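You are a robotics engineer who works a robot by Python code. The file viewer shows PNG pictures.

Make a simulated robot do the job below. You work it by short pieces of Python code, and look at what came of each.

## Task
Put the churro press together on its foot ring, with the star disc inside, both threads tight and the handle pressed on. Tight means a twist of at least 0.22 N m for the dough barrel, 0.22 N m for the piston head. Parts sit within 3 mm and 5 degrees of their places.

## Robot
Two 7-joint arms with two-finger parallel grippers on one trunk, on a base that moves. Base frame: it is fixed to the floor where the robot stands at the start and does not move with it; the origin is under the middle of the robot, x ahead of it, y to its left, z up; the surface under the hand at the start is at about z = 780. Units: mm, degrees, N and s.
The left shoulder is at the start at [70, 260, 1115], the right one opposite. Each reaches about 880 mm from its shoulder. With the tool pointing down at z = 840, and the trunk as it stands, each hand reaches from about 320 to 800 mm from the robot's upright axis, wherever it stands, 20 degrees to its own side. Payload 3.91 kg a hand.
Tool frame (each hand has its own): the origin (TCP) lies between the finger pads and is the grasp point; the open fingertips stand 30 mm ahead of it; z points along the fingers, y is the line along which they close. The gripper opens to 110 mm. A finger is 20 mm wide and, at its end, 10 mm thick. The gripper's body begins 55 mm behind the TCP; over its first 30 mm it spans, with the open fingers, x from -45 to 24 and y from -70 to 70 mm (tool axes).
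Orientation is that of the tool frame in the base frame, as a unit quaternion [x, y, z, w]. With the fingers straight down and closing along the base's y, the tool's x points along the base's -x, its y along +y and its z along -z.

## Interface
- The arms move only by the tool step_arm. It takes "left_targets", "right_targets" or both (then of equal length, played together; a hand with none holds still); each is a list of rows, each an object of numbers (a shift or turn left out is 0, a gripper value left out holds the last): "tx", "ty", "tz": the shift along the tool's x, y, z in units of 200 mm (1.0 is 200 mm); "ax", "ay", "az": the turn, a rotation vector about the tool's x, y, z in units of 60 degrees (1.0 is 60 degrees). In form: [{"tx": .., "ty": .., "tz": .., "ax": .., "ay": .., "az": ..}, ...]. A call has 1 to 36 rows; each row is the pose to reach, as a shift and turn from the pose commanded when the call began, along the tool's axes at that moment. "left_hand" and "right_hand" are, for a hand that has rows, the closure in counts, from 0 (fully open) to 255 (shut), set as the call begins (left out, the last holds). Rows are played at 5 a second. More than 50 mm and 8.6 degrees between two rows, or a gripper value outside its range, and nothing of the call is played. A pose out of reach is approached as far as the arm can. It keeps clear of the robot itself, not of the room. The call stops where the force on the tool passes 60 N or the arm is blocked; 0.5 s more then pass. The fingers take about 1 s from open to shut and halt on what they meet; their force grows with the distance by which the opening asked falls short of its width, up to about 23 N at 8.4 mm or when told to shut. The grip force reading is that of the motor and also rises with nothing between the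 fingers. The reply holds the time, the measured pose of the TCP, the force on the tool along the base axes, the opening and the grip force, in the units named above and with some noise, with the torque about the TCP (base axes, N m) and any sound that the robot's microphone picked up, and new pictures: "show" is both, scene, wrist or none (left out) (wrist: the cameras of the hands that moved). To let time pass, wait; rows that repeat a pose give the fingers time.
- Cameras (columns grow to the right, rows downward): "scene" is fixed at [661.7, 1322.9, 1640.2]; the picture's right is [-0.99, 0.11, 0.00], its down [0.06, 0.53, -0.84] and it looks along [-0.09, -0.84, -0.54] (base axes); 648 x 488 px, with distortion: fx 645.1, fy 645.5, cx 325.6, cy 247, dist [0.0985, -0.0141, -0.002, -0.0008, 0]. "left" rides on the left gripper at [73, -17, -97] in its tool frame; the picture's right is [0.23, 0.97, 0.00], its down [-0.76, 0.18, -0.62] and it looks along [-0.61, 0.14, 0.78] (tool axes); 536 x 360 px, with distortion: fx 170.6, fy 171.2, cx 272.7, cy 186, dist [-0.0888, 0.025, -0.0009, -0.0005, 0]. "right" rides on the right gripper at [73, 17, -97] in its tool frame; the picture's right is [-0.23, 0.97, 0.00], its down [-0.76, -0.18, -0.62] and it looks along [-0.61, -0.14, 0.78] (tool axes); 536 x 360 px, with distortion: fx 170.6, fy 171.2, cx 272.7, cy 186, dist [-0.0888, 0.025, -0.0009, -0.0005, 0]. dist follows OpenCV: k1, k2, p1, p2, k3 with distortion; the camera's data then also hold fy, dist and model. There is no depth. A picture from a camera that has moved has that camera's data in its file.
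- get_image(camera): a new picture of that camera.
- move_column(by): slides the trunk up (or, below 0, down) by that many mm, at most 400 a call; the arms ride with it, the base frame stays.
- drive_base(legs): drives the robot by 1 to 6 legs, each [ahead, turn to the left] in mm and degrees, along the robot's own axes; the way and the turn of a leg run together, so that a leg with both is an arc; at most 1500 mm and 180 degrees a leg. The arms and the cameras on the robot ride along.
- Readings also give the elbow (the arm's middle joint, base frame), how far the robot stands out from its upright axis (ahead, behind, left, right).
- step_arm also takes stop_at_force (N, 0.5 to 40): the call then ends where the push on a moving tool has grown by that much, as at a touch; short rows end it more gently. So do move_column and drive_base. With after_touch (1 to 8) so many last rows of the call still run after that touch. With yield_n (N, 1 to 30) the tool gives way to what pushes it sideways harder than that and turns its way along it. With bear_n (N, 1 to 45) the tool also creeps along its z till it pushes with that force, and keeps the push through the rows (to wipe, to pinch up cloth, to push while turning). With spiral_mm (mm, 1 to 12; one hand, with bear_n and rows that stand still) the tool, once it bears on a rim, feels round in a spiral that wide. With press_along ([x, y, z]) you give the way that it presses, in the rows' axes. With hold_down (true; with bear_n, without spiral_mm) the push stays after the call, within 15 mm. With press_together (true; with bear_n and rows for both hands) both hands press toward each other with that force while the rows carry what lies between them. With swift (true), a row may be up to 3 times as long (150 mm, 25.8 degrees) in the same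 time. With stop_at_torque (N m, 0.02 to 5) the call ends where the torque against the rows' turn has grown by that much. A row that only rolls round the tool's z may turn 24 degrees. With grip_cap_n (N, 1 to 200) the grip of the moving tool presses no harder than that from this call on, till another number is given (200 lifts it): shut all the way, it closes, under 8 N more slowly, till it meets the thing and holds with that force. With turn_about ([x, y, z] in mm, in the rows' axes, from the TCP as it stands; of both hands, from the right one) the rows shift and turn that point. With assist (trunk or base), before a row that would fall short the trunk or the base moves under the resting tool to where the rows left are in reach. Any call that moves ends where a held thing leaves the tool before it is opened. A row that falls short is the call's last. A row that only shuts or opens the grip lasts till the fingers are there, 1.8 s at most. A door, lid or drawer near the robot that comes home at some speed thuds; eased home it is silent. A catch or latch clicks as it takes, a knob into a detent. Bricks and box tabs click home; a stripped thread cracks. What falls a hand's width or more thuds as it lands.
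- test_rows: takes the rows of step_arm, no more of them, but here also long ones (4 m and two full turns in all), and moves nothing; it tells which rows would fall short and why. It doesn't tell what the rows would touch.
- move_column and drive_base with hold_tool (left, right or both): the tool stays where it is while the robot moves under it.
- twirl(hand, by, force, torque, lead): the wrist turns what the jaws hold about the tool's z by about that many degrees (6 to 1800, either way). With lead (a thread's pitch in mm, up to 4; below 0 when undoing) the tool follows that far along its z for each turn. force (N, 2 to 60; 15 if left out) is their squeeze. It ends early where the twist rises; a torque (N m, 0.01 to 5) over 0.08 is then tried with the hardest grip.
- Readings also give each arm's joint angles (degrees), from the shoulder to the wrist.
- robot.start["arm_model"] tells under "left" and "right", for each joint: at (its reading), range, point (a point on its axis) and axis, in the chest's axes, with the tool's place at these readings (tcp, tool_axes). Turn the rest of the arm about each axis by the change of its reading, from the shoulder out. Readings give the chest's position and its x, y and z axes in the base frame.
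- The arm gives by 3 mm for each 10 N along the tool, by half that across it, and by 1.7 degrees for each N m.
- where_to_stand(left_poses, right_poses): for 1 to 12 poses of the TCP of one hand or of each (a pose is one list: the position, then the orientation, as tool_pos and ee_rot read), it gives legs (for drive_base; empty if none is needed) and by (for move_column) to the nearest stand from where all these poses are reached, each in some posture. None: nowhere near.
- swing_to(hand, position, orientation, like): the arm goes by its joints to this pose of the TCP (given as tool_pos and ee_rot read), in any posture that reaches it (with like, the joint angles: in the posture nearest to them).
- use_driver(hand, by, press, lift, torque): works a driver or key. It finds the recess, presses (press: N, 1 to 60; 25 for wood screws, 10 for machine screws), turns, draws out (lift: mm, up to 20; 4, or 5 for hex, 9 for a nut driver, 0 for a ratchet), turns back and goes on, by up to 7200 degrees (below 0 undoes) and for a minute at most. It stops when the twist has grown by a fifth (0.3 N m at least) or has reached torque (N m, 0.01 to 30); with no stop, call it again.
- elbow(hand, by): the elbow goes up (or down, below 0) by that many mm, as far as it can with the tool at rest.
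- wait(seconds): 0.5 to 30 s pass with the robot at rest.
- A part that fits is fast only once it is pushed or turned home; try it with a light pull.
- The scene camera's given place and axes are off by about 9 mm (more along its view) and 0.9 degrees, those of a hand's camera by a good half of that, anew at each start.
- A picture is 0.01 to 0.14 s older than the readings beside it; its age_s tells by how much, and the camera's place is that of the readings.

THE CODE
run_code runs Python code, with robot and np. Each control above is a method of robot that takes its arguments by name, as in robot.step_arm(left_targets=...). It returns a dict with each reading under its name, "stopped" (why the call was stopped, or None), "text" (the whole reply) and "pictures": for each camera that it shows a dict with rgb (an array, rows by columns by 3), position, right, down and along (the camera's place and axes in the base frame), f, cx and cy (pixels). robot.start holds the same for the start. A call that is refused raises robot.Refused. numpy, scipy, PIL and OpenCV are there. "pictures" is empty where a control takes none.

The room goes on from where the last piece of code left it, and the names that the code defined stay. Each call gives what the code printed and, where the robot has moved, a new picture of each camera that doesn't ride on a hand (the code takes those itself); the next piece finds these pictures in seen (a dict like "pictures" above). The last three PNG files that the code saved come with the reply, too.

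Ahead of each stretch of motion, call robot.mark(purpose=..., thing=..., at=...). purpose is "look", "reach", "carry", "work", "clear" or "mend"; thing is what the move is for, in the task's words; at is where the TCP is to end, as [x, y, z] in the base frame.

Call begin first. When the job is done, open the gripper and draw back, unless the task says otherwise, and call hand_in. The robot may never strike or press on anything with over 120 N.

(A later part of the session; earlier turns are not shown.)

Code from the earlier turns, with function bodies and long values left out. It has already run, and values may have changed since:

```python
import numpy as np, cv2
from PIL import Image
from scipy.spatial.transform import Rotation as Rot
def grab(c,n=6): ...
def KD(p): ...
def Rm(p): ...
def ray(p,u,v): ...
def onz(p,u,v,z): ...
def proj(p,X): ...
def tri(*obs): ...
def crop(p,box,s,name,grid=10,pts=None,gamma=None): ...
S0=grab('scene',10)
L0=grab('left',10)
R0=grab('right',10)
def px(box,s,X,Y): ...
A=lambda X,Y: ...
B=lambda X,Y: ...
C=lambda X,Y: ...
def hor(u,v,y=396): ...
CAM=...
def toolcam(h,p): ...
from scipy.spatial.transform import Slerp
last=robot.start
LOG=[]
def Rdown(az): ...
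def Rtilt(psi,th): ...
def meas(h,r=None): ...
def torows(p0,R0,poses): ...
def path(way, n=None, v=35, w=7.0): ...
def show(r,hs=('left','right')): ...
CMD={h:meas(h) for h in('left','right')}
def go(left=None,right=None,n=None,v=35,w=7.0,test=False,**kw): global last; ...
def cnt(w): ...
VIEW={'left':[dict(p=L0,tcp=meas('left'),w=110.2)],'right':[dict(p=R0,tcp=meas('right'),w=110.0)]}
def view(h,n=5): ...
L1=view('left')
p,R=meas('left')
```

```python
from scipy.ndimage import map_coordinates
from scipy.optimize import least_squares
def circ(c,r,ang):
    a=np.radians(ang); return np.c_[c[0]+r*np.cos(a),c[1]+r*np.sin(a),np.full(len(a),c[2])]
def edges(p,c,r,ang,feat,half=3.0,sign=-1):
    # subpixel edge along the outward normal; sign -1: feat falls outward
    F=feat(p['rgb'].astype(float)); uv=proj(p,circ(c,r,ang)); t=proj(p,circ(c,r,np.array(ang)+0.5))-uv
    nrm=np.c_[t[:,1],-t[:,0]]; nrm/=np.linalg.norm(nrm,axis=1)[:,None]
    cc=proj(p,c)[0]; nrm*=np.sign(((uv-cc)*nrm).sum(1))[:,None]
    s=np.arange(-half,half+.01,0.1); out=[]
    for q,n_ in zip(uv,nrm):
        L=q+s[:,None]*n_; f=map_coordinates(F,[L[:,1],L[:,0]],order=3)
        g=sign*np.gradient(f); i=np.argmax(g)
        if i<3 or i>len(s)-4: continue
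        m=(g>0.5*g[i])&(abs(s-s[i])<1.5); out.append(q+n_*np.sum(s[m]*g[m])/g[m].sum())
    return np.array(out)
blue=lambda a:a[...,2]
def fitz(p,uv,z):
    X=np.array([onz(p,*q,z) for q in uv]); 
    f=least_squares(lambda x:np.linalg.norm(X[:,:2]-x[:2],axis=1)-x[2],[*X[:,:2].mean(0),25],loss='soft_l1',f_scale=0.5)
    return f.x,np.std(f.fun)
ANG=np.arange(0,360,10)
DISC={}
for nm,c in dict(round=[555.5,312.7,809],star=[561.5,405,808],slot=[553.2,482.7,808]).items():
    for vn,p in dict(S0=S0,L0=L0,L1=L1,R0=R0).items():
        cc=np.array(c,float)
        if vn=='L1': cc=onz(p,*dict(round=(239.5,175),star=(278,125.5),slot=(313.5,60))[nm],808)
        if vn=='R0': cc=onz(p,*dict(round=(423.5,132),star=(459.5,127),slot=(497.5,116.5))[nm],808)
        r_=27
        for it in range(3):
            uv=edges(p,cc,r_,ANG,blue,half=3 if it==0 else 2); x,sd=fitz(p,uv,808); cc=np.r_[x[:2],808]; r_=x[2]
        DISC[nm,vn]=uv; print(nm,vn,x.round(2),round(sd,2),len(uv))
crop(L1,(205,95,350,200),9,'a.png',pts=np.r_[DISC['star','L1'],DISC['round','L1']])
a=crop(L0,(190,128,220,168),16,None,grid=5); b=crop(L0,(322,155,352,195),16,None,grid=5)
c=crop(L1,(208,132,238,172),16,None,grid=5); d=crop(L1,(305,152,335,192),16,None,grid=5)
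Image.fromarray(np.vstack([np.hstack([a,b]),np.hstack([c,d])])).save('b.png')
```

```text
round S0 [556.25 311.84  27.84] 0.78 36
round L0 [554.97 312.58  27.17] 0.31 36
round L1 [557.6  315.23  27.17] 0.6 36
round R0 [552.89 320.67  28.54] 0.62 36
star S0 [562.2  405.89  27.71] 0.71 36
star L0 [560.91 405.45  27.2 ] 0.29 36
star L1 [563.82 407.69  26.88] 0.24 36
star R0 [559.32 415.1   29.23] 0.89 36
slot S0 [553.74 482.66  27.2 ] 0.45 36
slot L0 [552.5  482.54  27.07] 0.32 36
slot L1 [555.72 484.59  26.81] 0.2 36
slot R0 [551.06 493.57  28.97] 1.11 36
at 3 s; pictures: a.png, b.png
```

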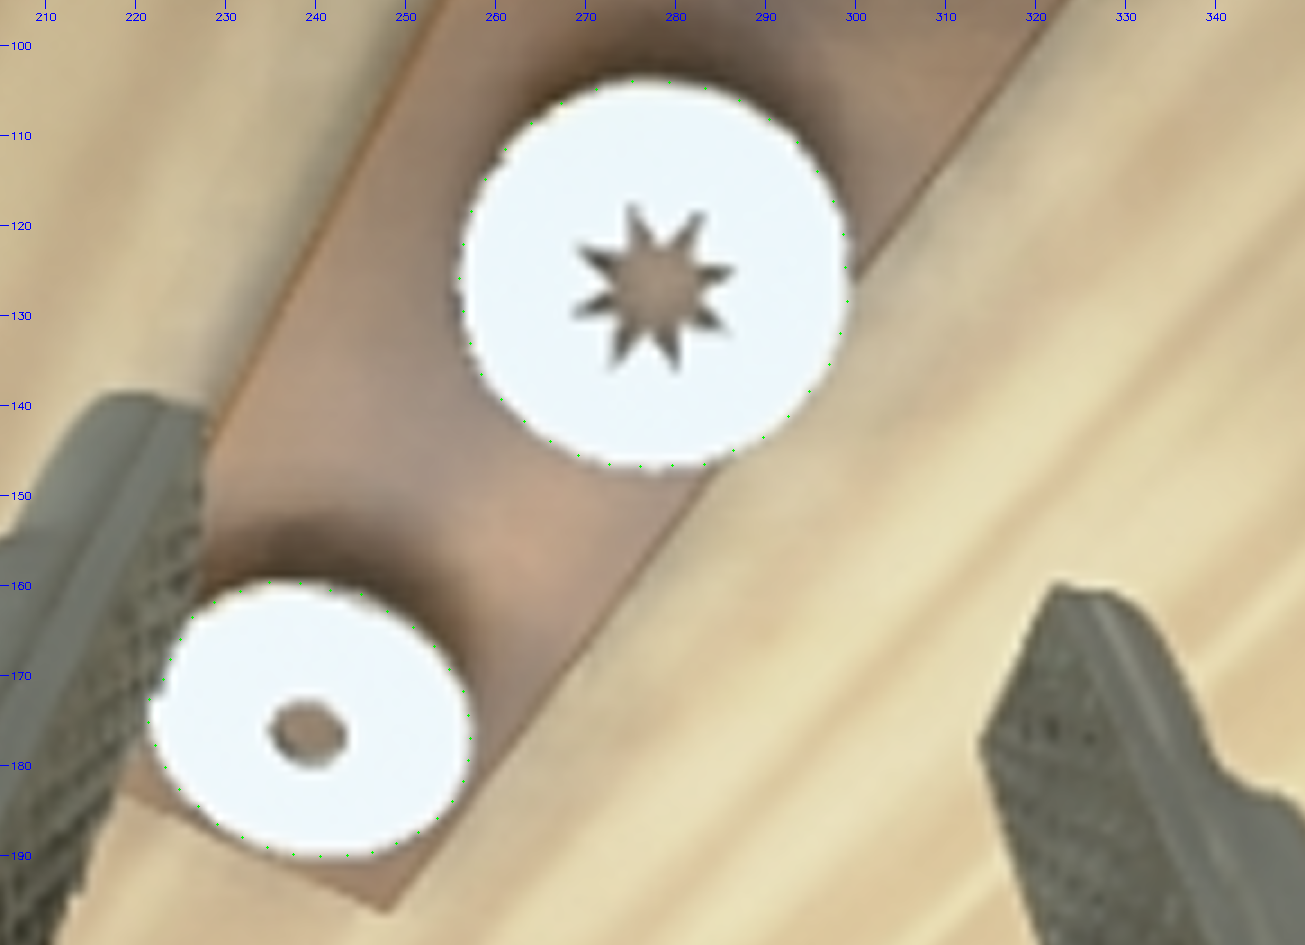

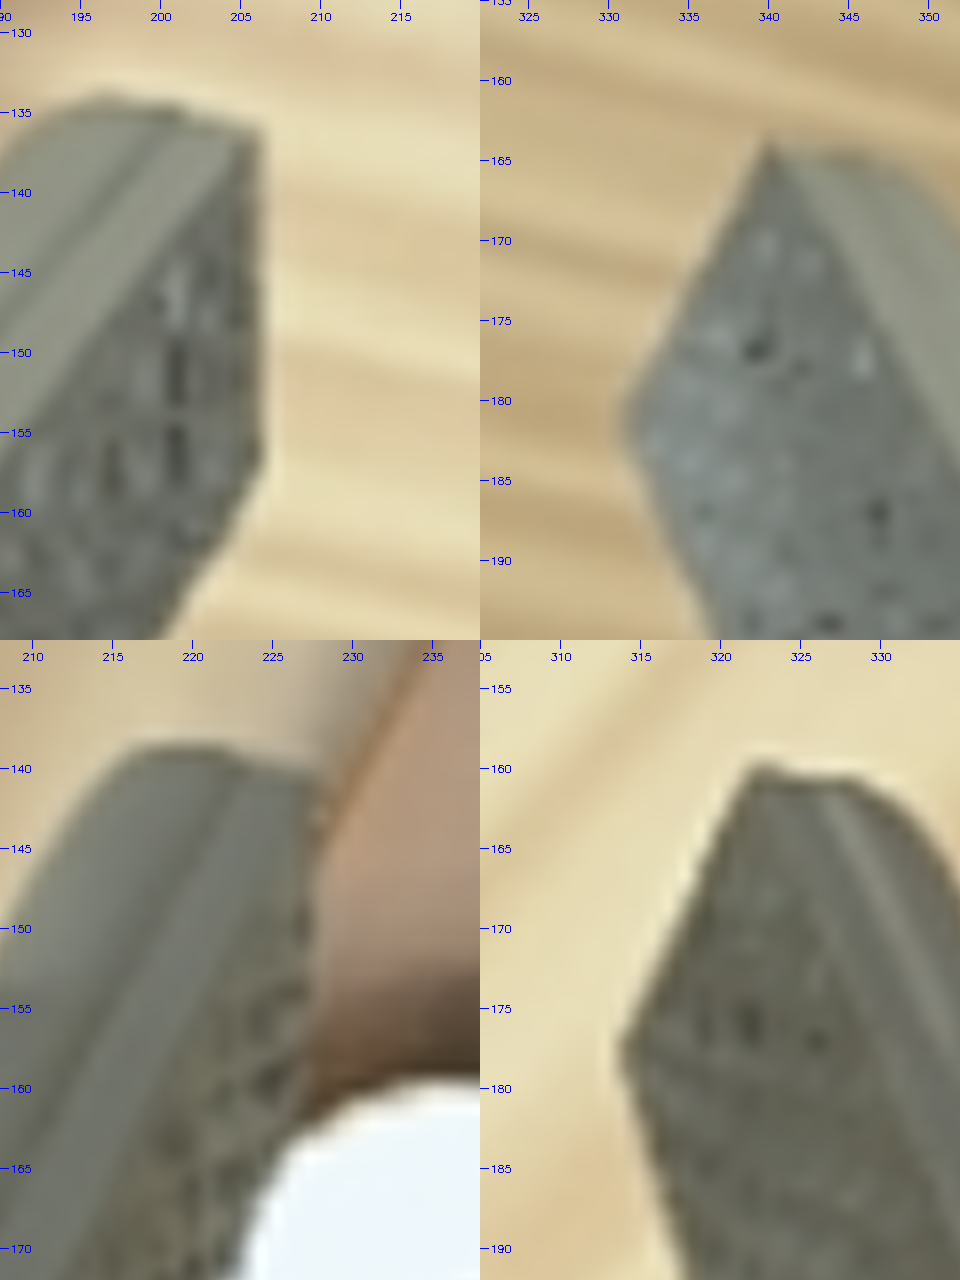

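```python
r=robot.wait(seconds=0.5); last=r
for h in ('left','right'):
    p=robot.get_image(camera=h)['pictures'][h]; t,R=meas(h)
    print(h,t,p['position'],p['along'],(R.T@(p['position']-t)).round(2))
print(L1['position'],L1['along'])
a=crop(R0,(195,155,225,195),16,None,grid=5); b=crop(R0,(335,125,365,165),16,None,grid=5)
Image.fromarray(np.hstack([a,b])).save('b.png')
```

```text
left [559.  403.5 920.8] [ 519.3  465.3 1017.2] [ 0.3387 -0.5198 -0.7842] [ 72.23 -16.04 -95.99]
right [ 383.5  -56.8 1135.8] [ 308.9  -39.2 1233.4] [ 0.6077 -0.1411 -0.7816] [ 74.63  17.26 -97.63]
[ 519.6  465.5 1017.1] [ 0.3374 -0.5201 -0.7846]
at 3 s; pictures: scene, b.png
```

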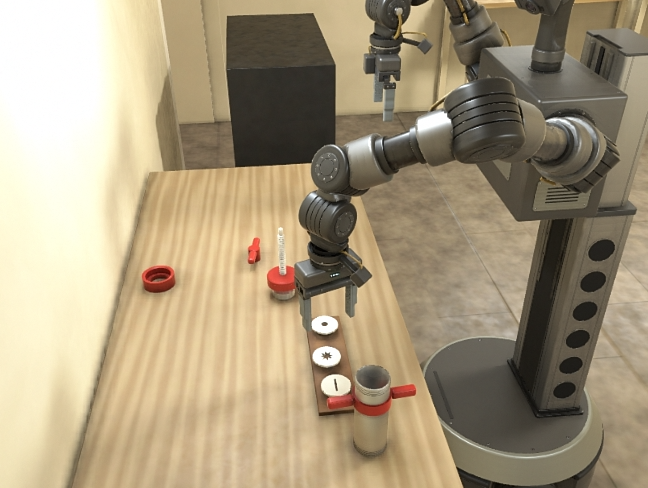

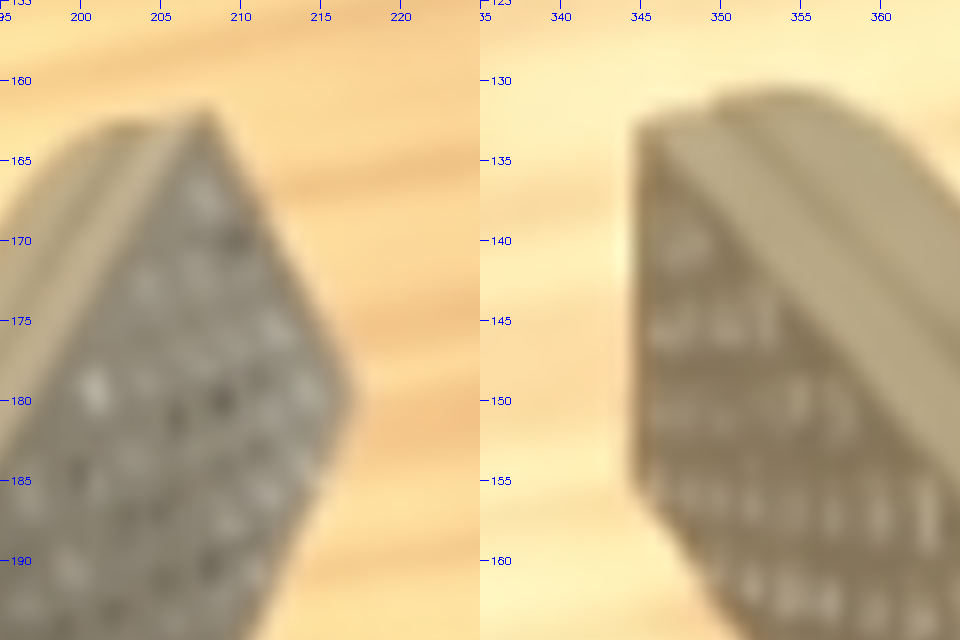

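```python
MNOM={'left':np.array([[0.2268,0.9739,0],[-0.7620,0.1775,-0.6228],[-0.6066,0.1413,0.7824]]),'right':np.array([[-0.2268,0.9739,0],[-0.7620,-0.1775,-0.6228],[-0.6066,-0.1413,0.7824]])}
for h in MNOM:
    u,s,vt=np.linalg.svd(MNOM[h]); MNOM[h]=u@vt
def tag(p,h,tcp,w):
    p['h']=h; p['tp']=np.array(tcp,float); p['tR']=Rm(p).T@MNOM[h]; p['w']=w; return p
tag(L0,'left',robot.start['left_tool_pos'],110.2); tag(R0,'right',robot.start['right_tool_pos'],110.0); tag(L1,'left',[559.1,403.7,920.8],75.9); S0['h']='scene'
def view(h,n=5):
    p=grab(h,n)
    if h=='scene': p['h']='scene'; return p
    return tag(p,h,last[h+'_tool_pos'],last[h+'_grip_width'])
PAR=dict(left=np.zeros(6),right=np.zeros(6),scene=np.zeros(6),roff=np.zeros(3),gap=np.array([4.]),ftip=np.array([30.]))
PRI=dict(left=(np.zeros(6),np.array([3,3,3,.3,.3,.3])),right=(np.zeros(6),np.array([3,3,3,.3,.3,.3])),scene=(np.zeros(6),np.array([6,6,6,.5,.5,.5])),
         roff=(np.zeros(3),np.full(3,2.)),gap=(np.array([3.]),np.array([3.])),ftip=(np.array([30.]),np.array([0.7])))
def cal(p,PAR_=None,tool=False):
    Q=PAR_ or PAR; h=p['h']; q=dict(p); x=Q[h]; dR=Rot.from_rotvec(x[3:],degrees=True).as_matrix()
    if h=='scene':
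        q['position']=p['position']+x[:3]; M=dR@Rm(p)
    else:
        t=CAM[h]['t']+x[:3]; M=dR@MNOM[h]
        if tool: q['position']=t
        else:
            q['position']=p['tp']+p['tR']@t+(Q['roff'] if h=='right' else 0); M=M@p['tR'].T
    q['right'],q['down'],q['along']=M; return q
def rays(q,uv):
    K,D=KD(q); x=cv2.undistortPointsIter(np.array(uv,float)[:,None],K,D,None,None,(3,50,1e-9))[:,0]
    return np.c_[x,np.ones(len(x))]@Rm(q)
def radial(q,uv,c,r,z):
    d=rays(q,uv); o=q['position']; lam=(z-o[2])/d[:,2]; X=o+d*lam[:,None]; e=X[:,:2]-c[:2]; rr=np.linalg.norm(e,axis=1); n=e/rr[:,None]
    X0=np.c_[c[:2]+n*r,np.full(len(rr),z)]; a=proj(q,X0); t=proj(q,X0+np.c_[-n[:,1],n[:,0],0*rr]*.1)-a; t/=np.linalg.norm(t,axis=1)[:,None]
    dd=np.array(uv)-a; return np.sign(rr-r)*abs(dd[:,0]*t[:,1]-dd[:,1]*t[:,0])
OBS=[]
def add_pt(name,p,uv,s=0.7): OBS.append((name,lambda Q:(proj(cal(p,Q),Q[name])[0]-uv)/s))
def add_fing(p,sx,sy,uv,s=0.4): OBS.append(('fing'+p['h'],lambda Q:(proj(cal(p,Q,True),[10*sx,sy*(p['w']+Q['gap'][0])/2,Q['ftip'][0]])[0]-uv)/s))
def add_disc(name,p,uv,s=1.0,bl=0.0):
    OBS.append((name+p['h'],lambda Q:(np.minimum(radial(cal(p,Q),uv,Q[name],Q['disc'][0],Q['disc'][1]),radial(cal(p,Q),uv,Q[name],Q['disc'][0],Q['disc'][1]-Q['disc'][2]))-Q['bloom'][['left','right','scene'].index(p['h'])])/s))
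def solve(keys=None,verbose=True):
    keys=keys or list(PAR); sz=np.cumsum([0]+[len(PAR[k]) for k in keys])
    def un(x):
        Q=dict(PAR); Q.update({k:x[sz[i]:sz[i+1]] for i,k in enumerate(keys)}); return Q
    def f(x):
        Q=un(x); return np.concatenate([np.ravel(o(Q)) for n,o in OBS]+[(Q[k]-PRI[k][0])/PRI[k][1] for k in keys if k in PRI])
    s=least_squares(f,np.concatenate([PAR[k] for k in keys]),loss='soft_l1',f_scale=1.5,diff_step=None,x_scale=1.0,max_nfev=40)
    PAR.update(un(s.x)); sd=np.sqrt(np.diag(np.linalg.pinv(s.jac.T@s.jac)))
    if verbose:
        for i,k in enumerate(keys): print(k,PAR[k].round(2),'+-',sd[sz[i]:sz[i+1]].round(2))
        print([(n,round(float(np.sqrt(np.mean(np.square(o(PAR))))),1)) for n,o in OBS])
for p,l in ((L0,[(1,-1,206.5,136.0),(-1,-1,206.6,157.3),(1,1,339.8,163.4),(-1,1,330.7,181.2)]),(L1,[(1,-1,227.8,140.1),(1,1,322.2,159.6),(-1,1,313.4,177.7)]),
            (R0,[(1,-1,208.2,161.3),(-1,-1,217.5,179.8),(1,1,344.5,132.8),(-1,1,344.4,155.3)])):
    for sx,sy,u,v in l: add_fing(p,sx,sy,np.array([u,v]))
PAR.update(round=np.array([555.,313]),star=np.array([562.,406]),slot=np.array([553.,483]),disc=np.array([26.5,808,3]),bloom=np.array([.2,.5,.3]))
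PRI.update(disc=(np.array([26.5,808,3]),np.array([3,20,1.])),bloom=(np.array([.2,.5,.3]),np.full(3,.3)))
for (nm,vn),uv in DISC.items():
    if nm=='round' and vn=='L1': uv=uv[uv[:,0]>229]
    add_disc(nm,dict(S0=S0,L0=L0,L1=L1,R0=R0)[vn],uv[::2],s=0.7)
def pt(name,*obs,s=0.7):
    PAR[name]=tri(*obs)[0]
    for p,u,v in obs: add_pt(name,p,np.array([u,v]),s)
D_=lambda X,Y:(R0,*px((290,80),5,X,Y))
pt('barreltop',B(541,502),C(1203,260)); pt('rodtop',A(1050,92),C(184,328),s=1); pt('rodbase',A(1066,410),C(314,234),s=1)
pt('handle',A(865,222),C(125,266),D_(140,552),s=1)
pt('b1',B(68,92),C(518,178),D_(550,322),(L1,247.8,196.5)); pt('b2',B(303,75),C(523,48),D_(572,203)); pt('b3',B(165,752),C(928,266),(L1,362.8,41.8))
solve()
```

```text
left [-0.69 -1.22 -0.31  0.41  0.   -0.19] +- [0.7  0.51 1.02 0.12 0.13 0.11]
right [-3.56 -2.46  0.92  0.12  0.21  0.13] +- [0.76 0.5  1.1  0.24 0.16 0.12]
scene [-0.43 -1.11  0.66  0.08  0.01 -0.29] +- [4.59 3.93 5.4  0.2  0.19 0.34]
roff [ 0.52 -0.31 -0.41] +- [1.6  1.69 1.79]
gap [4.08] +- [0.78]
ftip [29.98] +- [0.67]
round [556.96 312.24] +- [0.43 0.68]
star [563.21 405.77] +- [0.35 0.49]
slot [555.02 483.17] +- [0.39 0.46]
disc [ 26.66 808.87   2.55] +- [0.27 1.49 0.66]
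bloom [0.19 0.38 0.04] +- [0.15 0.14 0.16]
barreltop [510.55 597.19 931.12] +- [1.27 1.44 1.9 ]
rodtop [632.2  163.33 949.09] +- [2.33 3.41 3.59]
rodbase [632.27 164.95 835.29] +- [2.1  3.61 4.23]
handle [693.23  19.39 811.29] +- [2.41 3.1  3.98]
b1 [592.48 268.24 790.88] +- [0.93 1.34 2.02]
b2 [522.22 267.21 788.68] +- [1.   1.48 2.3 ]
b3 [590.38 528.66 790.57] +- [0.84 0.79 1.97]
[('fingleft', 0.7), ('fingleft', 0.4), ('fingleft', 0.3), ('fingleft', 0.6), ('fingleft', 0.6), ('fingleft', 0.3), ('fingleft', 0.5), ('fingright', 0.5), ('fingright', 0.3), ('fingright', 0.3), ('fingright', 0.4), ('roundscene', 0.4), ('roundleft', 0.2), ('roundleft', 0.3), ('roundright', 0.3), ('starscene', 0.3), ('starleft', 0.3), ('starleft', 0.2), ('starright', 0.2), ('slotscene', 0.5), ('slotleft', 0.3), ('slotleft', 0.3), ('slotright', 0.3), ('barreltop', 0.9), ('barreltop', 0.8), ('rodtop', 0.3), ('rodtop', 0.2), ('rodbase', 0.1), ('rodbase', 0.1), ('handle', 1.5), ('handle', 1.2), ('handle', 0.3), ('b1', 0.3), ('b1', 0.5), ('b1', 0.4), ('b1', 0.4), ('b2', 0.5), ('b2', 0.9), ('b2', 0.4), ('b3', 0.2), ('b3', 0.5), ('b3', 0.2)]
at 3 s; pictures: none, as the robot has not moved
```

```python
S1=view('scene',16); S1['rgb']=S1['rgb']
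Sc=cal(S1)
red=lambda a:(a[...,0]-a[...,1])
def sil(q,uv,c,r,z0,z1,k=5):
    return np.min([radial(q,uv,c,r,z) for z in np.linspace(z0,z1,k)],0)
def contour(p,box,feat,lev):
    x0,y0,x1,y1=box; F=feat(p['rgb'].astype(np.float32))[y0:y1,x0:x1]; s=8
    G=cv2.resize(F,None,fx=s,fy=s,interpolation=cv2.INTER_CUBIC)
    cs,_=cv2.findContours((G>lev).astype(np.uint8),cv2.RETR_EXTERNAL,cv2.CHAIN_APPROX_NONE); c=max(cs,key=len)[:,0]
    return (c[::8]+0.5)/s-0.5+[x0,y0]
redn=lambda a:(a[...,0]-a[...,1])/(a[...,0]+a[...,1]+1)
print(redn(S1['rgb'][286,158].astype(float)),redn(S1['rgb'][300,158].astype(float)))
uv=contour(S1,(135,258,182,298),redn,0.28); RINGS=uv
for zt in (780,782):
    f=least_squares(lambda x:sil(Sc,uv,x[:2],x[2],zt,zt+x[3],9),[910,95,35,25]); print(zt,f.x.round(1),np.std(f.fun).round(2))
c=f.x; zt=782+c[3]
AN=np.arange(0,360,6)
pts=np.r_[proj(Sc,circ([c[0],c[1],zt],c[2],AN)),proj(Sc,circ([c[0],c[1],zt],28,AN))]
a=crop(S1,(136,260,181,298),22,None,grid=5,gamma=0.6); b=crop(S1,(136,260,181,298),22,None,grid=5,pts=pts,gamma=0.6)
Image.fromarray(np.vstack([a,b])).save('a.png')
crop(S1,(240,220,305,305),14,'b.png',grid=5,gamma=1.5)
crop(S1,(345,358,400,462),12,'c.png',grid=5)
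```

```text
0.4759036144578313 0.08356545961002786
780 [909.5  90.2  33.9  25.7] 0.15
782 [908.9  93.   33.8  25.7] 0.15
at 3 s; pictures: a.png, b.png, c.png
```

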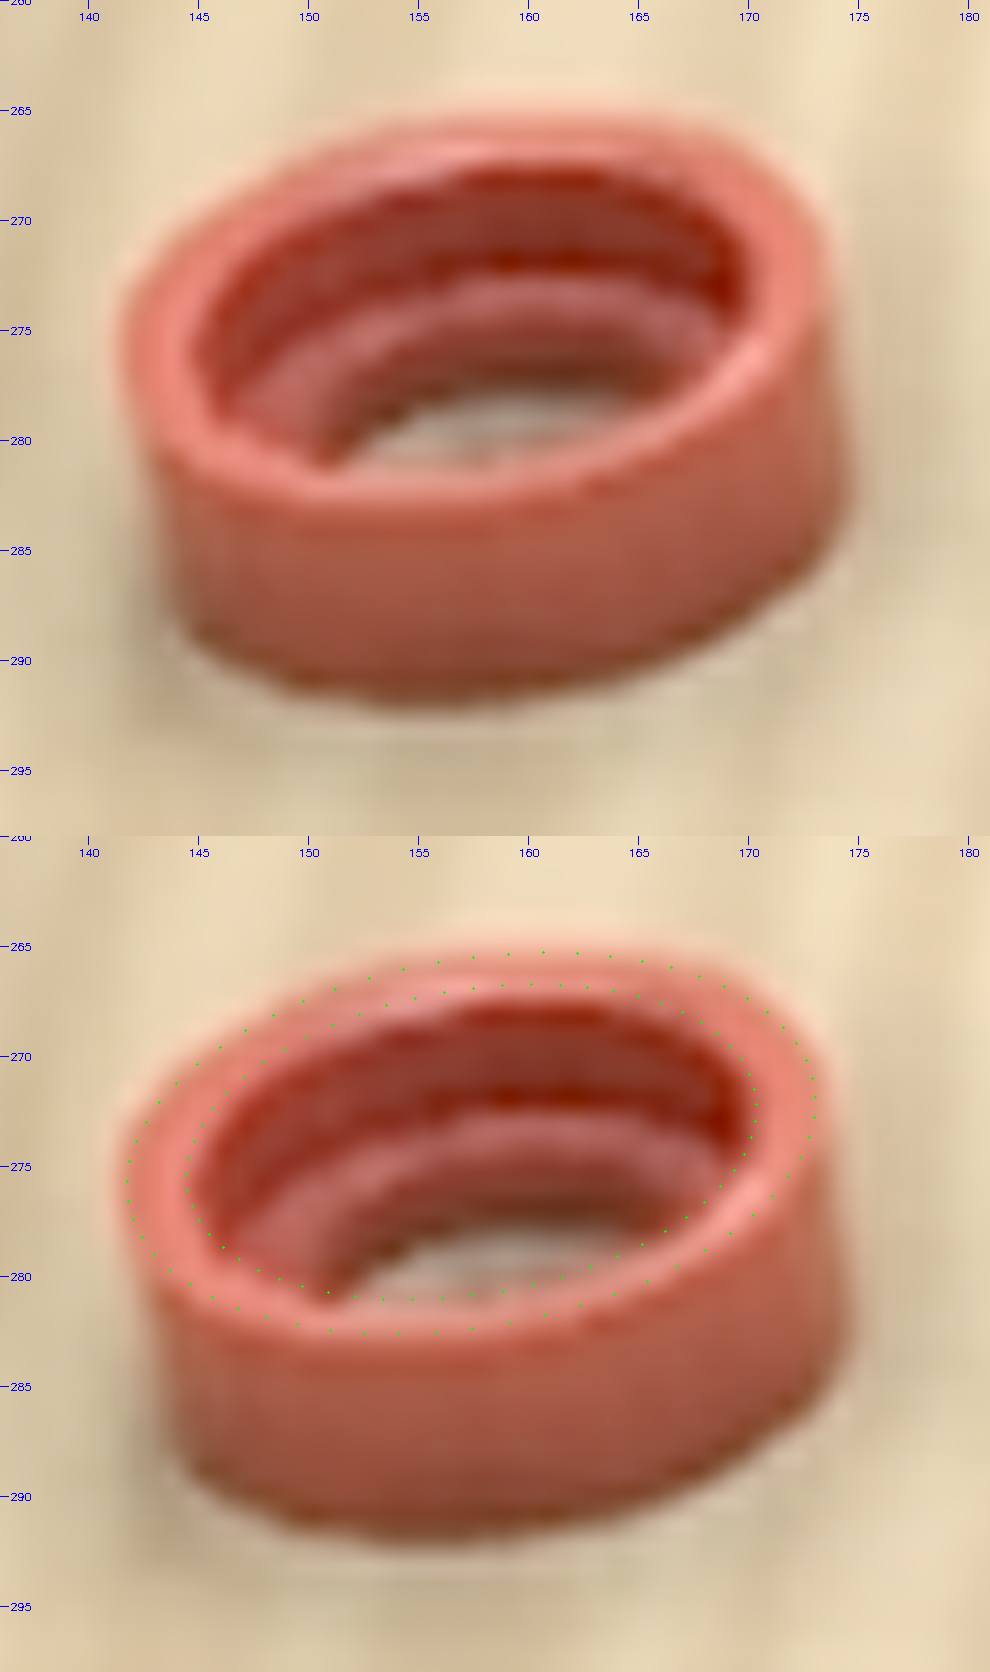

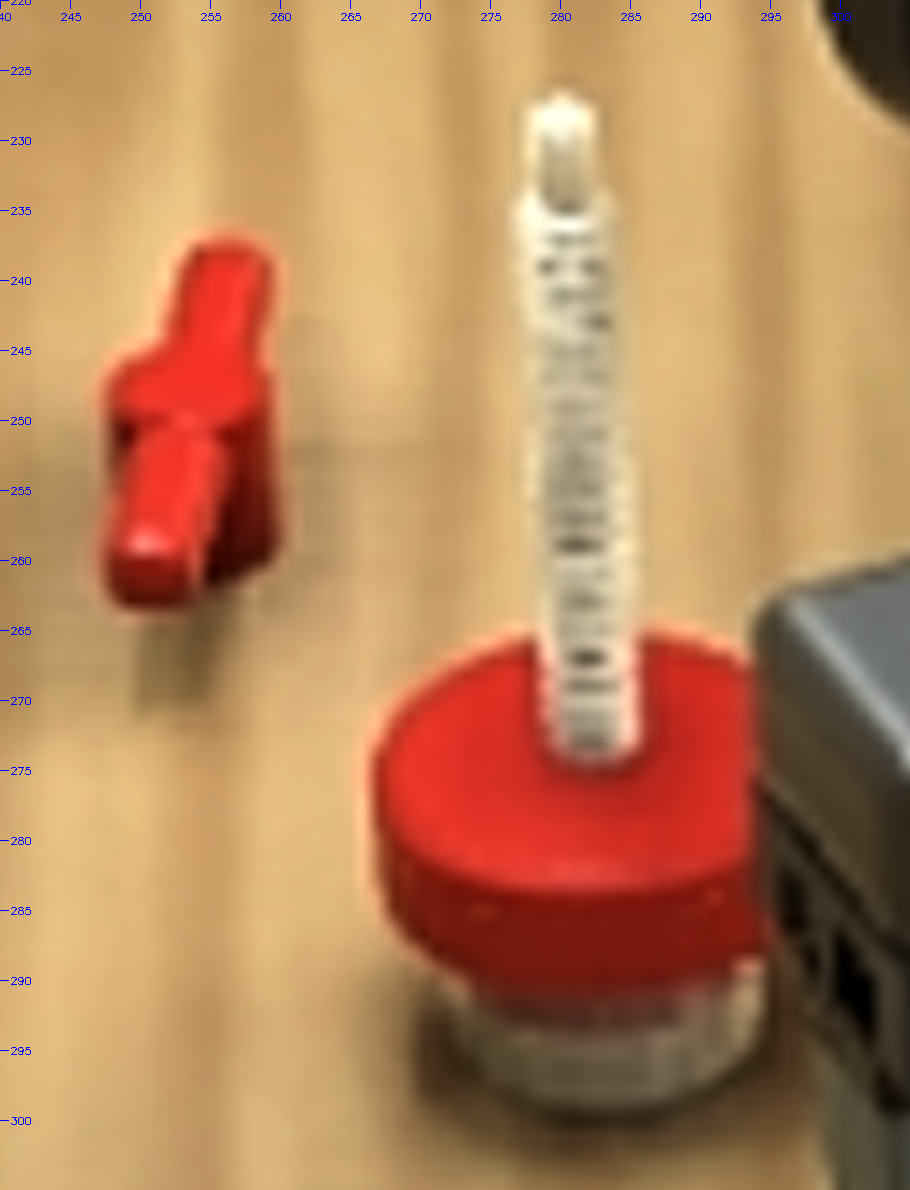

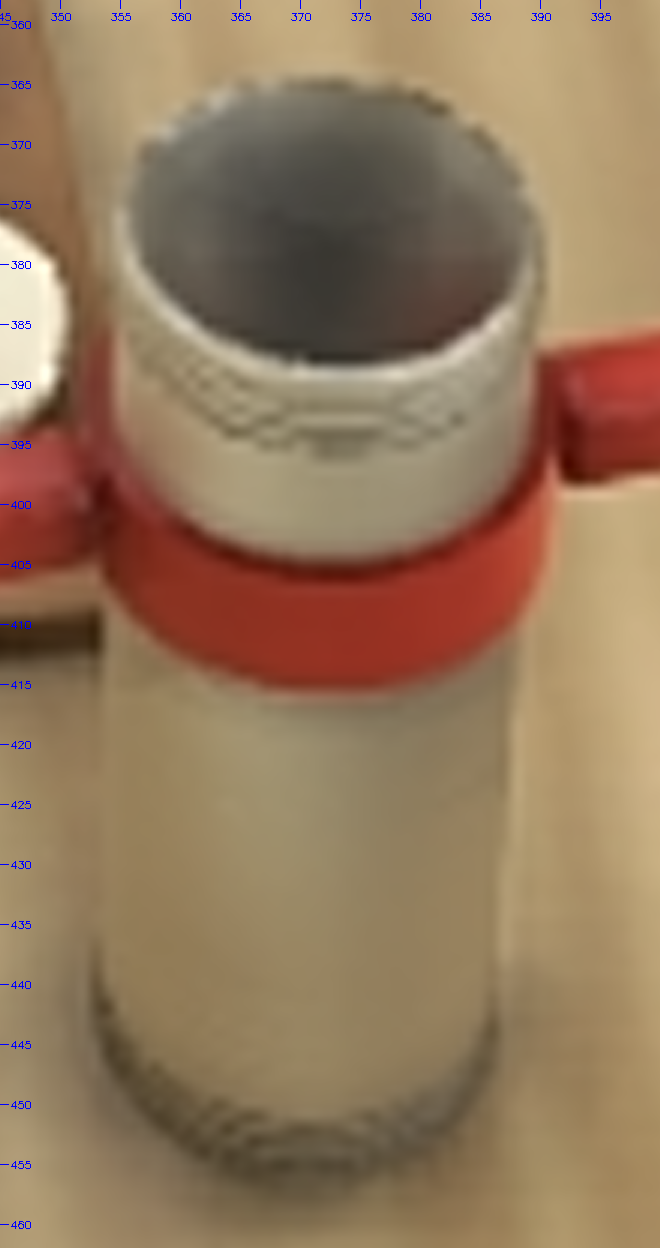

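```python
robot.mark(purpose='reach',thing='star disc',at=[563,406,836])
CMD['left']=meas('left')
r=go(left=[([563.2,405.8,848],Rdown(90))],left_hand=cnt(68),v=25)
L2=view('left'); q=cal(L2)
uv=edges(q,np.r_[PAR['star'],808.5],26.8,ANG,blue,half=3)
uv2=edges(q,np.r_[PAR['slot'],808.5],26.8,ANG,blue,half=3)
crop(L2,(200,100,350,210),9,'a.png',pts=uv)
crop(L2,(0,0,536,260),2.5,'b.png',grid=20,pts=uv2)
print(fitz(q,uv,808.5))
```

```text
t 4.9 stopped: None
left [562.2 405.4 847.1] az 89.8 z [ 0.003 -0.    -1.   ] F [0.1, -0.4, -0.1] T [0.0, 0.03, -0.03] w 68.2 g 0.0 J [-61.5, 145.1, 29.6, 90.5, -46.6, 22.6, 51.7]
  | left joints allow a turn about the tool's z of: [220.0, -120.0]
(array([563.3640842 , 405.15484099,  27.10077134]), np.float64(0.37374437388590287))
at 5 s; pictures: scene, a.png, b.png
```

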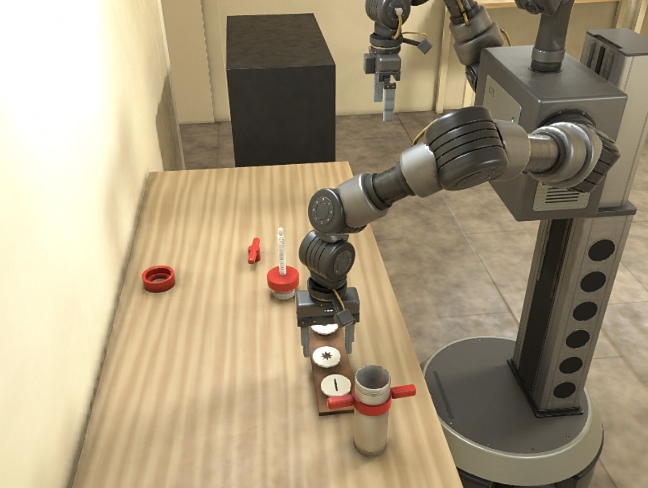

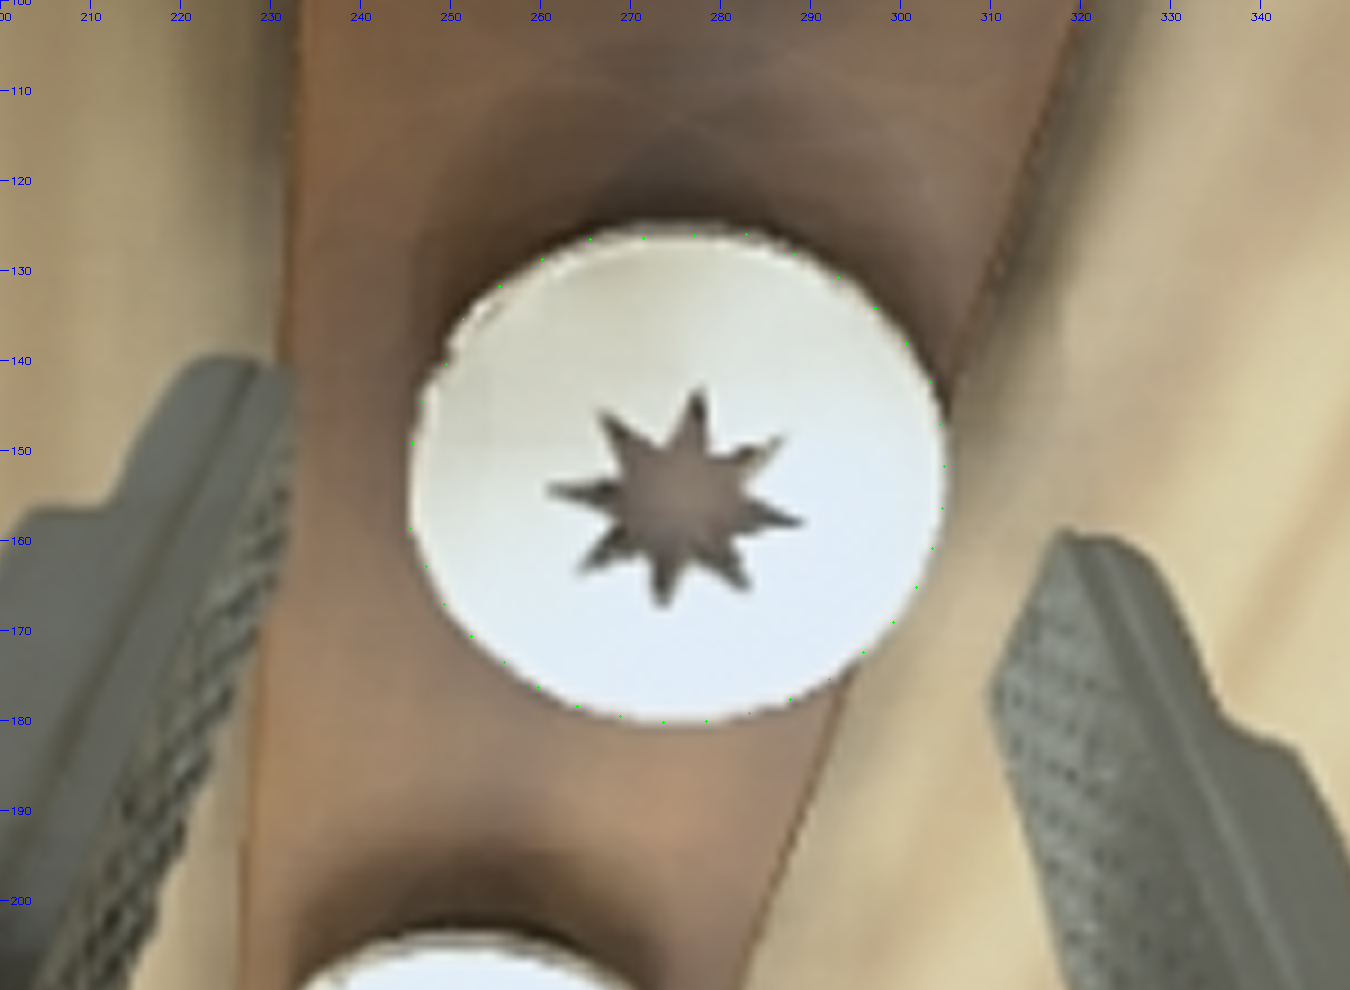

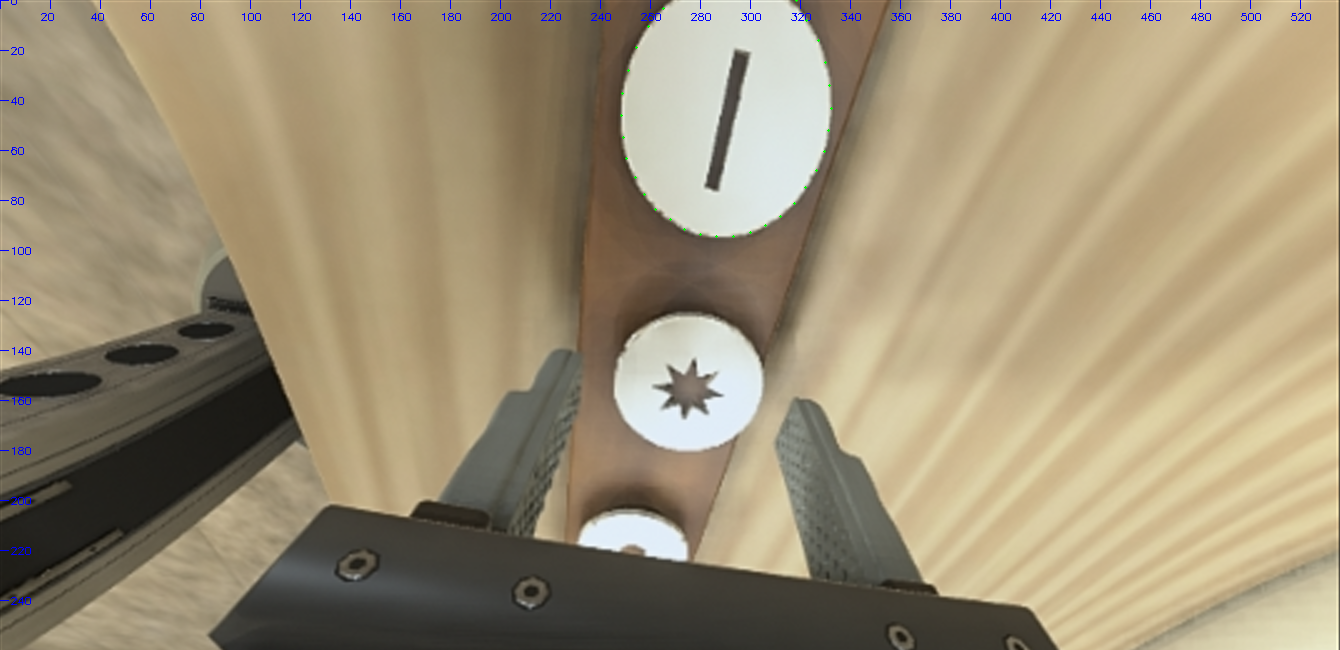

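```python
def add_circ(name,p,uv,fn,s=0.7):
    OBS.append((name,lambda Q:(radial(cal(p,Q),uv,*fn(Q)))/s))
add_disc('star',L2,uv[uv[:,1]>146],s=0.5)
add_disc('slot',L2,uv2[(uv2[:,1]>8)&(uv2[:,1]<80)],s=0.7)
add_fing(L2,1,1,np.array([317.9,158.5])); add_fing(L2,-1,1,np.array([309.7,177.0])); add_fing(L2,1,-1,np.array([233.1,141.2]),s=0.7)
PAR['starc']=np.array([0.])
# star centre from opposite tips
def inter(a,b,c,d):
    a,b,c,d=map(np.array,(a,b,c,d)); t=np.linalg.solve(np.c_[b-a,c-d],c-a); return a+t[0]*(b-a)
c2=np.mean([inter((697,386),(662,608),(546,489),(805,522)),inter((598,410),(752,592),(788,434),(578,575))],0)/9+[200,100]
c1=np.mean([inter((631,202),(680,374),(571,317),(736,270)),inter((705,210),(611,370),(576,245),(729,333))],0)/9+[205,95]
print(c1,c2)
del PAR['starc']
for p,c in((L1,c1),(L2,c2)): OBS.append(('starc',lambda Q,p=p,c=c:(proj(cal(p,Q),np.r_[Q['star'],Q['disc'][1]])[0]-c)/0.3))
solve()
S2=view('scene',8); crop(S2,(290,300,365,400),12,'a.png',grid=5,pts=proj(cal(S2),[L2['tp']+L2['tR']@[x,y*36.1,30] for x in(-10,10) for y in(-1,1)]))
```

```text
[277.99161954 127.45429142] [275.43858313 156.24941982]
left [ 0.1  -1.47 -0.84  0.58 -0.01 -0.21] +- [0.59 0.45 0.94 0.1  0.12 0.11]
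right [-3.13 -2.41  0.46  0.18  0.19  0.12] +- [0.72 0.49 1.02 0.24 0.16 0.12]
scene [-0.85 -2.79  0.42  0.08  0.02 -0.22] +- [4.57 3.74 5.39 0.2  0.19 0.33]
roff [ 0.82  0.36 -0.27] +- [1.64 1.59 1.77]
gap [4.6] +- [0.64]
ftip [30.01] +- [0.67]
round [556.89 312.66] +- [0.39 0.57]
star [563.16 405.98] +- [0.2  0.44]
slot [554.78 483.06] +- [0.29 0.43]
disc [ 26.31 810.55   2.87] +- [0.21 1.08 0.61]
bloom [0.32 0.45 0.12] +- [0.13 0.13 0.14]
barreltop [510.47 596.92 932.45] +- [1.24 1.39 1.74]
rodtop [632.22 163.2  949.75] +- [2.31 3.35 3.53]
rodbase [632.24 165.32 836.51] +- [2.08 3.54 4.11]
handle [693.16  20.1  812.66] +- [2.38 3.   3.86]
b1 [592.4  268.64 792.36] +- [0.92 1.27 1.81]
b2 [522.32 267.6  790.21] +- [0.98 1.44 2.11]
b3 [590.09 528.55 792.1 ] +- [0.8  0.74 1.76]
[('fingleft', 0.5), ('fingleft', 0.3), ('fingleft', 0.2), ('fingleft', 0.7), ('fingleft', 0.5), ('fingleft', 0.3), ('fingleft', 0.4), ('fingright', 0.6), ('fingright', 0.3), ('fingright', 0.3), ('fingright', 0.4), ('roundscene', 0.4), ('roundleft', 0.3), ('roundleft', 0.3), ('roundright', 0.2), ('starscene', 0.3), ('starleft', 0.3), ('starleft', 0.4), ('starright', 0.2), ('slotscene', 0.5), ('slotleft', 0.3), ('slotleft', 0.5), ('slotright', 0.2), ('barreltop', 0.9), ('barreltop', 0.8), ('rodtop', 0.3), ('rodtop', 0.2), ('rodbase', 0.1), ('rodbase', 0.1), ('handle', 1.4), ('handle', 1.2), ('handle', 0.3), ('b1', 0.2), ('b1', 0.5), ('b1', 0.4), ('b1', 0.4), ('b2', 0.5), ('b2', 0.9), ('b2', 0.5), ('b3', 0.2), ('b3', 0.6), ('b3', 0.2), ('starleft', 0.4), ('slotleft', 0.4), ('fingleft', 0.4), ('fingleft', 0.2), ('fingleft', 0.4), ('starc', 0.8), ('starc', 0.6)]
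at 5 s; pictures: a.png
```

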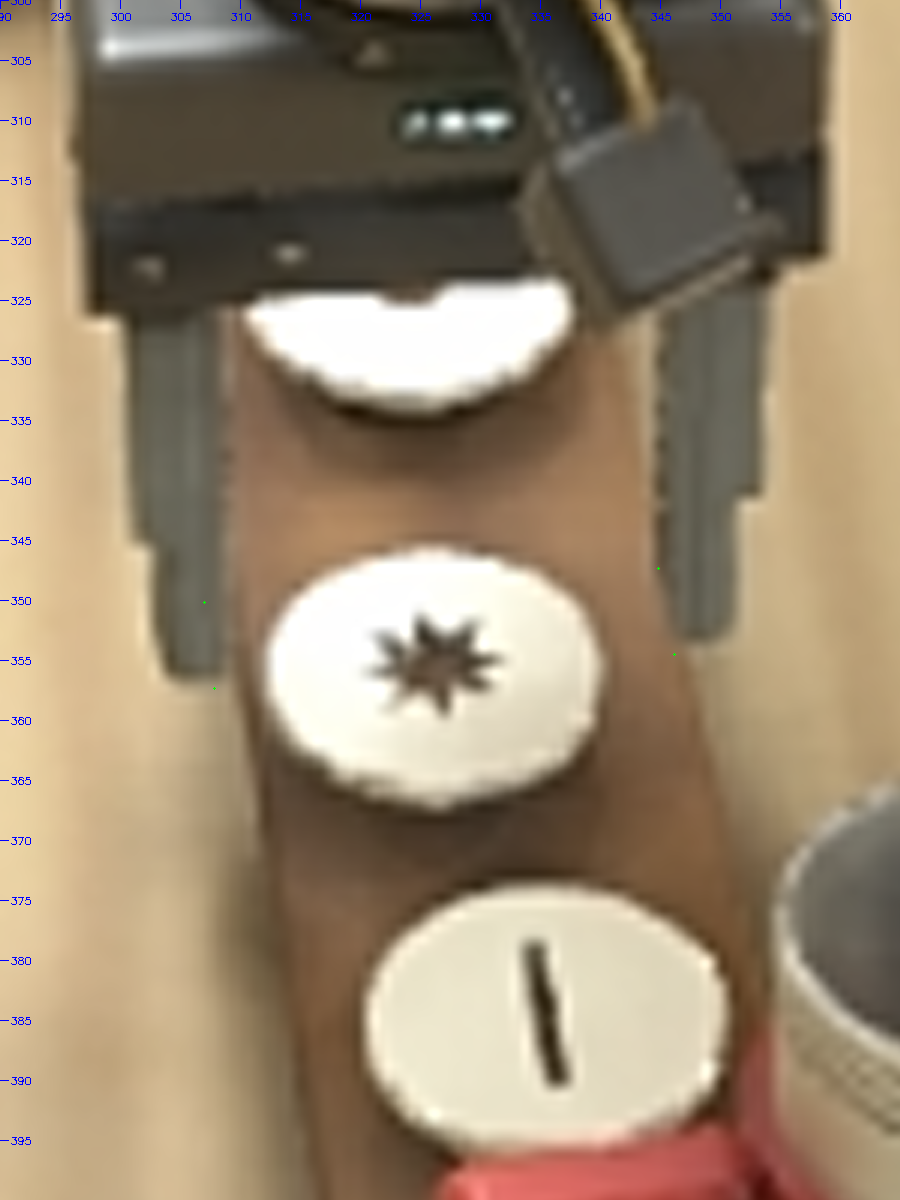

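```python
def add_fing_scene(ps,ph,sx,sy,uv,s=0.5):
    OBS.append(('fs',lambda Q:(proj(cal(ps,Q),ph['tp']+(Q['roff'] if ph['h']=='right' else 0)+ph['tR']@[10*sx,sy*(ph['w']+Q['gap'][0])/2,Q['ftip'][0]])[0]-uv)/s))
print(L2['tR'].round(3))
add_fing_scene(S2,L2,1,1,np.array([308.7,356.7])); add_fing_scene(S2,L2,1,-1,np.array([346.2,353.5]))
solve()
```

```text
[[ 0.003  1.     0.002]
 [ 1.    -0.003 -0.001]
 [-0.001  0.002 -1.   ]]
left [-0.37 -1.08 -0.28  0.5   0.08 -0.21] +- [0.55 0.42 0.91 0.09 0.12 0.11]
right [-3.52 -2.45  0.97  0.15  0.21  0.12] +- [0.69 0.49 0.99 0.24 0.16 0.12]
scene [-0.21 -1.84  0.72  0.09  0.   -0.27] +- [4.52 3.66 5.35 0.2  0.19 0.33]
roff [ 0.66 -0.04 -0.4 ] +- [1.61 1.56 1.78]
gap [4.05] +- [0.59]
ftip [29.96] +- [0.67]
round [557.01 312.22] +- [0.38 0.54]
star [563.29 405.53] +- [0.19 0.41]
slot [554.97 482.77] +- [0.27 0.41]
disc [ 26.39 809.61   3.02] +- [0.2  1.01 0.6 ]
bloom [0.29 0.41 0.09] +- [0.13 0.13 0.14]
barreltop [510.79 596.8  931.45] +- [1.2  1.36 1.68]
rodtop [632.33 162.87 949.18] +- [2.29 3.34 3.5 ]
rodbase [632.41 164.63 835.54] +- [2.07 3.54 4.09]
handle [693.2   19.4  811.93] +- [2.37 2.95 3.8 ]
b1 [592.5  268.14 791.33] +- [0.93 1.25 1.76]
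b2 [522.39 267.17 789.17] +- [0.98 1.41 2.06]
b3 [590.42 528.37 790.95] +- [0.78 0.73 1.69]
[('fingleft', 0.5), ('fingleft', 0.4), ('fingleft', 0.3), ('fingleft', 0.6), ('fingleft', 0.6), ('fingleft', 0.3), ('fingleft', 0.4), ('fingright', 0.5), ('fingright', 0.3), ('fingright', 0.3), ('fingright', 0.4), ('roundscene', 0.4), ('roundleft', 0.3), ('roundleft', 0.4), ('roundright', 0.3), ('starscene', 0.4), ('starleft', 0.3), ('starleft', 0.4), ('starright', 0.2), ('slotscene', 0.5), ('slotleft', 0.3), ('slotleft', 0.5), ('slotright', 0.2), ('barreltop', 0.8), ('barreltop', 0.8), ('rodtop', 0.2), ('rodtop', 0.2), ('rodbase', 0.1), ('rodbase', 0.1), ('handle', 1.4), ('handle', 1.1), ('handle', 0.3), ('b1', 0.3), ('b1', 0.5), ('b1', 0.4), ('b1', 0.4), ('b2', 0.5), ('b2', 0.9), ('b2', 0.4), ('b3', 0.2), ('b3', 0.5), ('b3', 0.2), ('starleft', 0.4), ('slotleft', 0.4), ('fingleft', 0.3), ('fingleft', 0.2), ('fingleft', 0.3), ('starc', 1.0), ('starc', 0.7), ('fs', 1.1), ('fs', 0.9)]
at 5 s; pictures: none, as the robot has not moved
```

```python
CMD['left']=meas('left')
robot.mark(purpose='reach',thing='star disc',at=[563.3,405.5,836.2])
r=go(left=[([563.3,405.5,836.2],Rdown(90))],n=3)
def grip(h,c,n=1,**kw):
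    global last
    r=robot.step_arm(**{h+'_targets':[{}]*n if False else [dict(tx=0.0)]*n,h+'_hand':c},**kw); last=r; LOG.append(r); show(r,(h,)); return r
r=grip('left',255,grip_cap_n=12)
L3=view('left'); q=cal(L3)
uv=edges(q,np.r_[PAR['star'],809.6],26.6,ANG,blue,half=3)
crop(L3,(215,110,335,210),11,'a.png',pts=proj(q,circ(np.r_[PAR['star'],809.6],26.4,ANG)))
S3=view('scene',8); crop(S3,(290,315,365,400),12,'b.png',grid=5)
```

```text
t 5.9 stopped: None
left [563.6 405.5 834.9] az 90.0 z [ 0.003  0.    -1.   ] F [-0.1, -0.7, 0.0] T [0.03, 0.02, 0.0] w 68.2 g 0.0 J [-63.1, 145.2, 29.6, 89.6, -45.7, 22.0, 51.7]
  | left joints allow a turn about the tool's z of: [220.0, -120.0]
t 7.6 stopped: None
left [562.9 405.8 835.2] az 90.0 z [ 0.003 -0.003 -1.   ] F [-0.2, 0.0, 0.9] T [0.0, -0.05, -0.01] w 52.4 g 11.2 J [-63.1, 145.2, 29.6, 89.7, -45.7, 22.0, 51.8]
  | left joints allow a turn about the tool's z of: [220.0, -120.0]
at 8 s; pictures: scene, a.png, b.png
```

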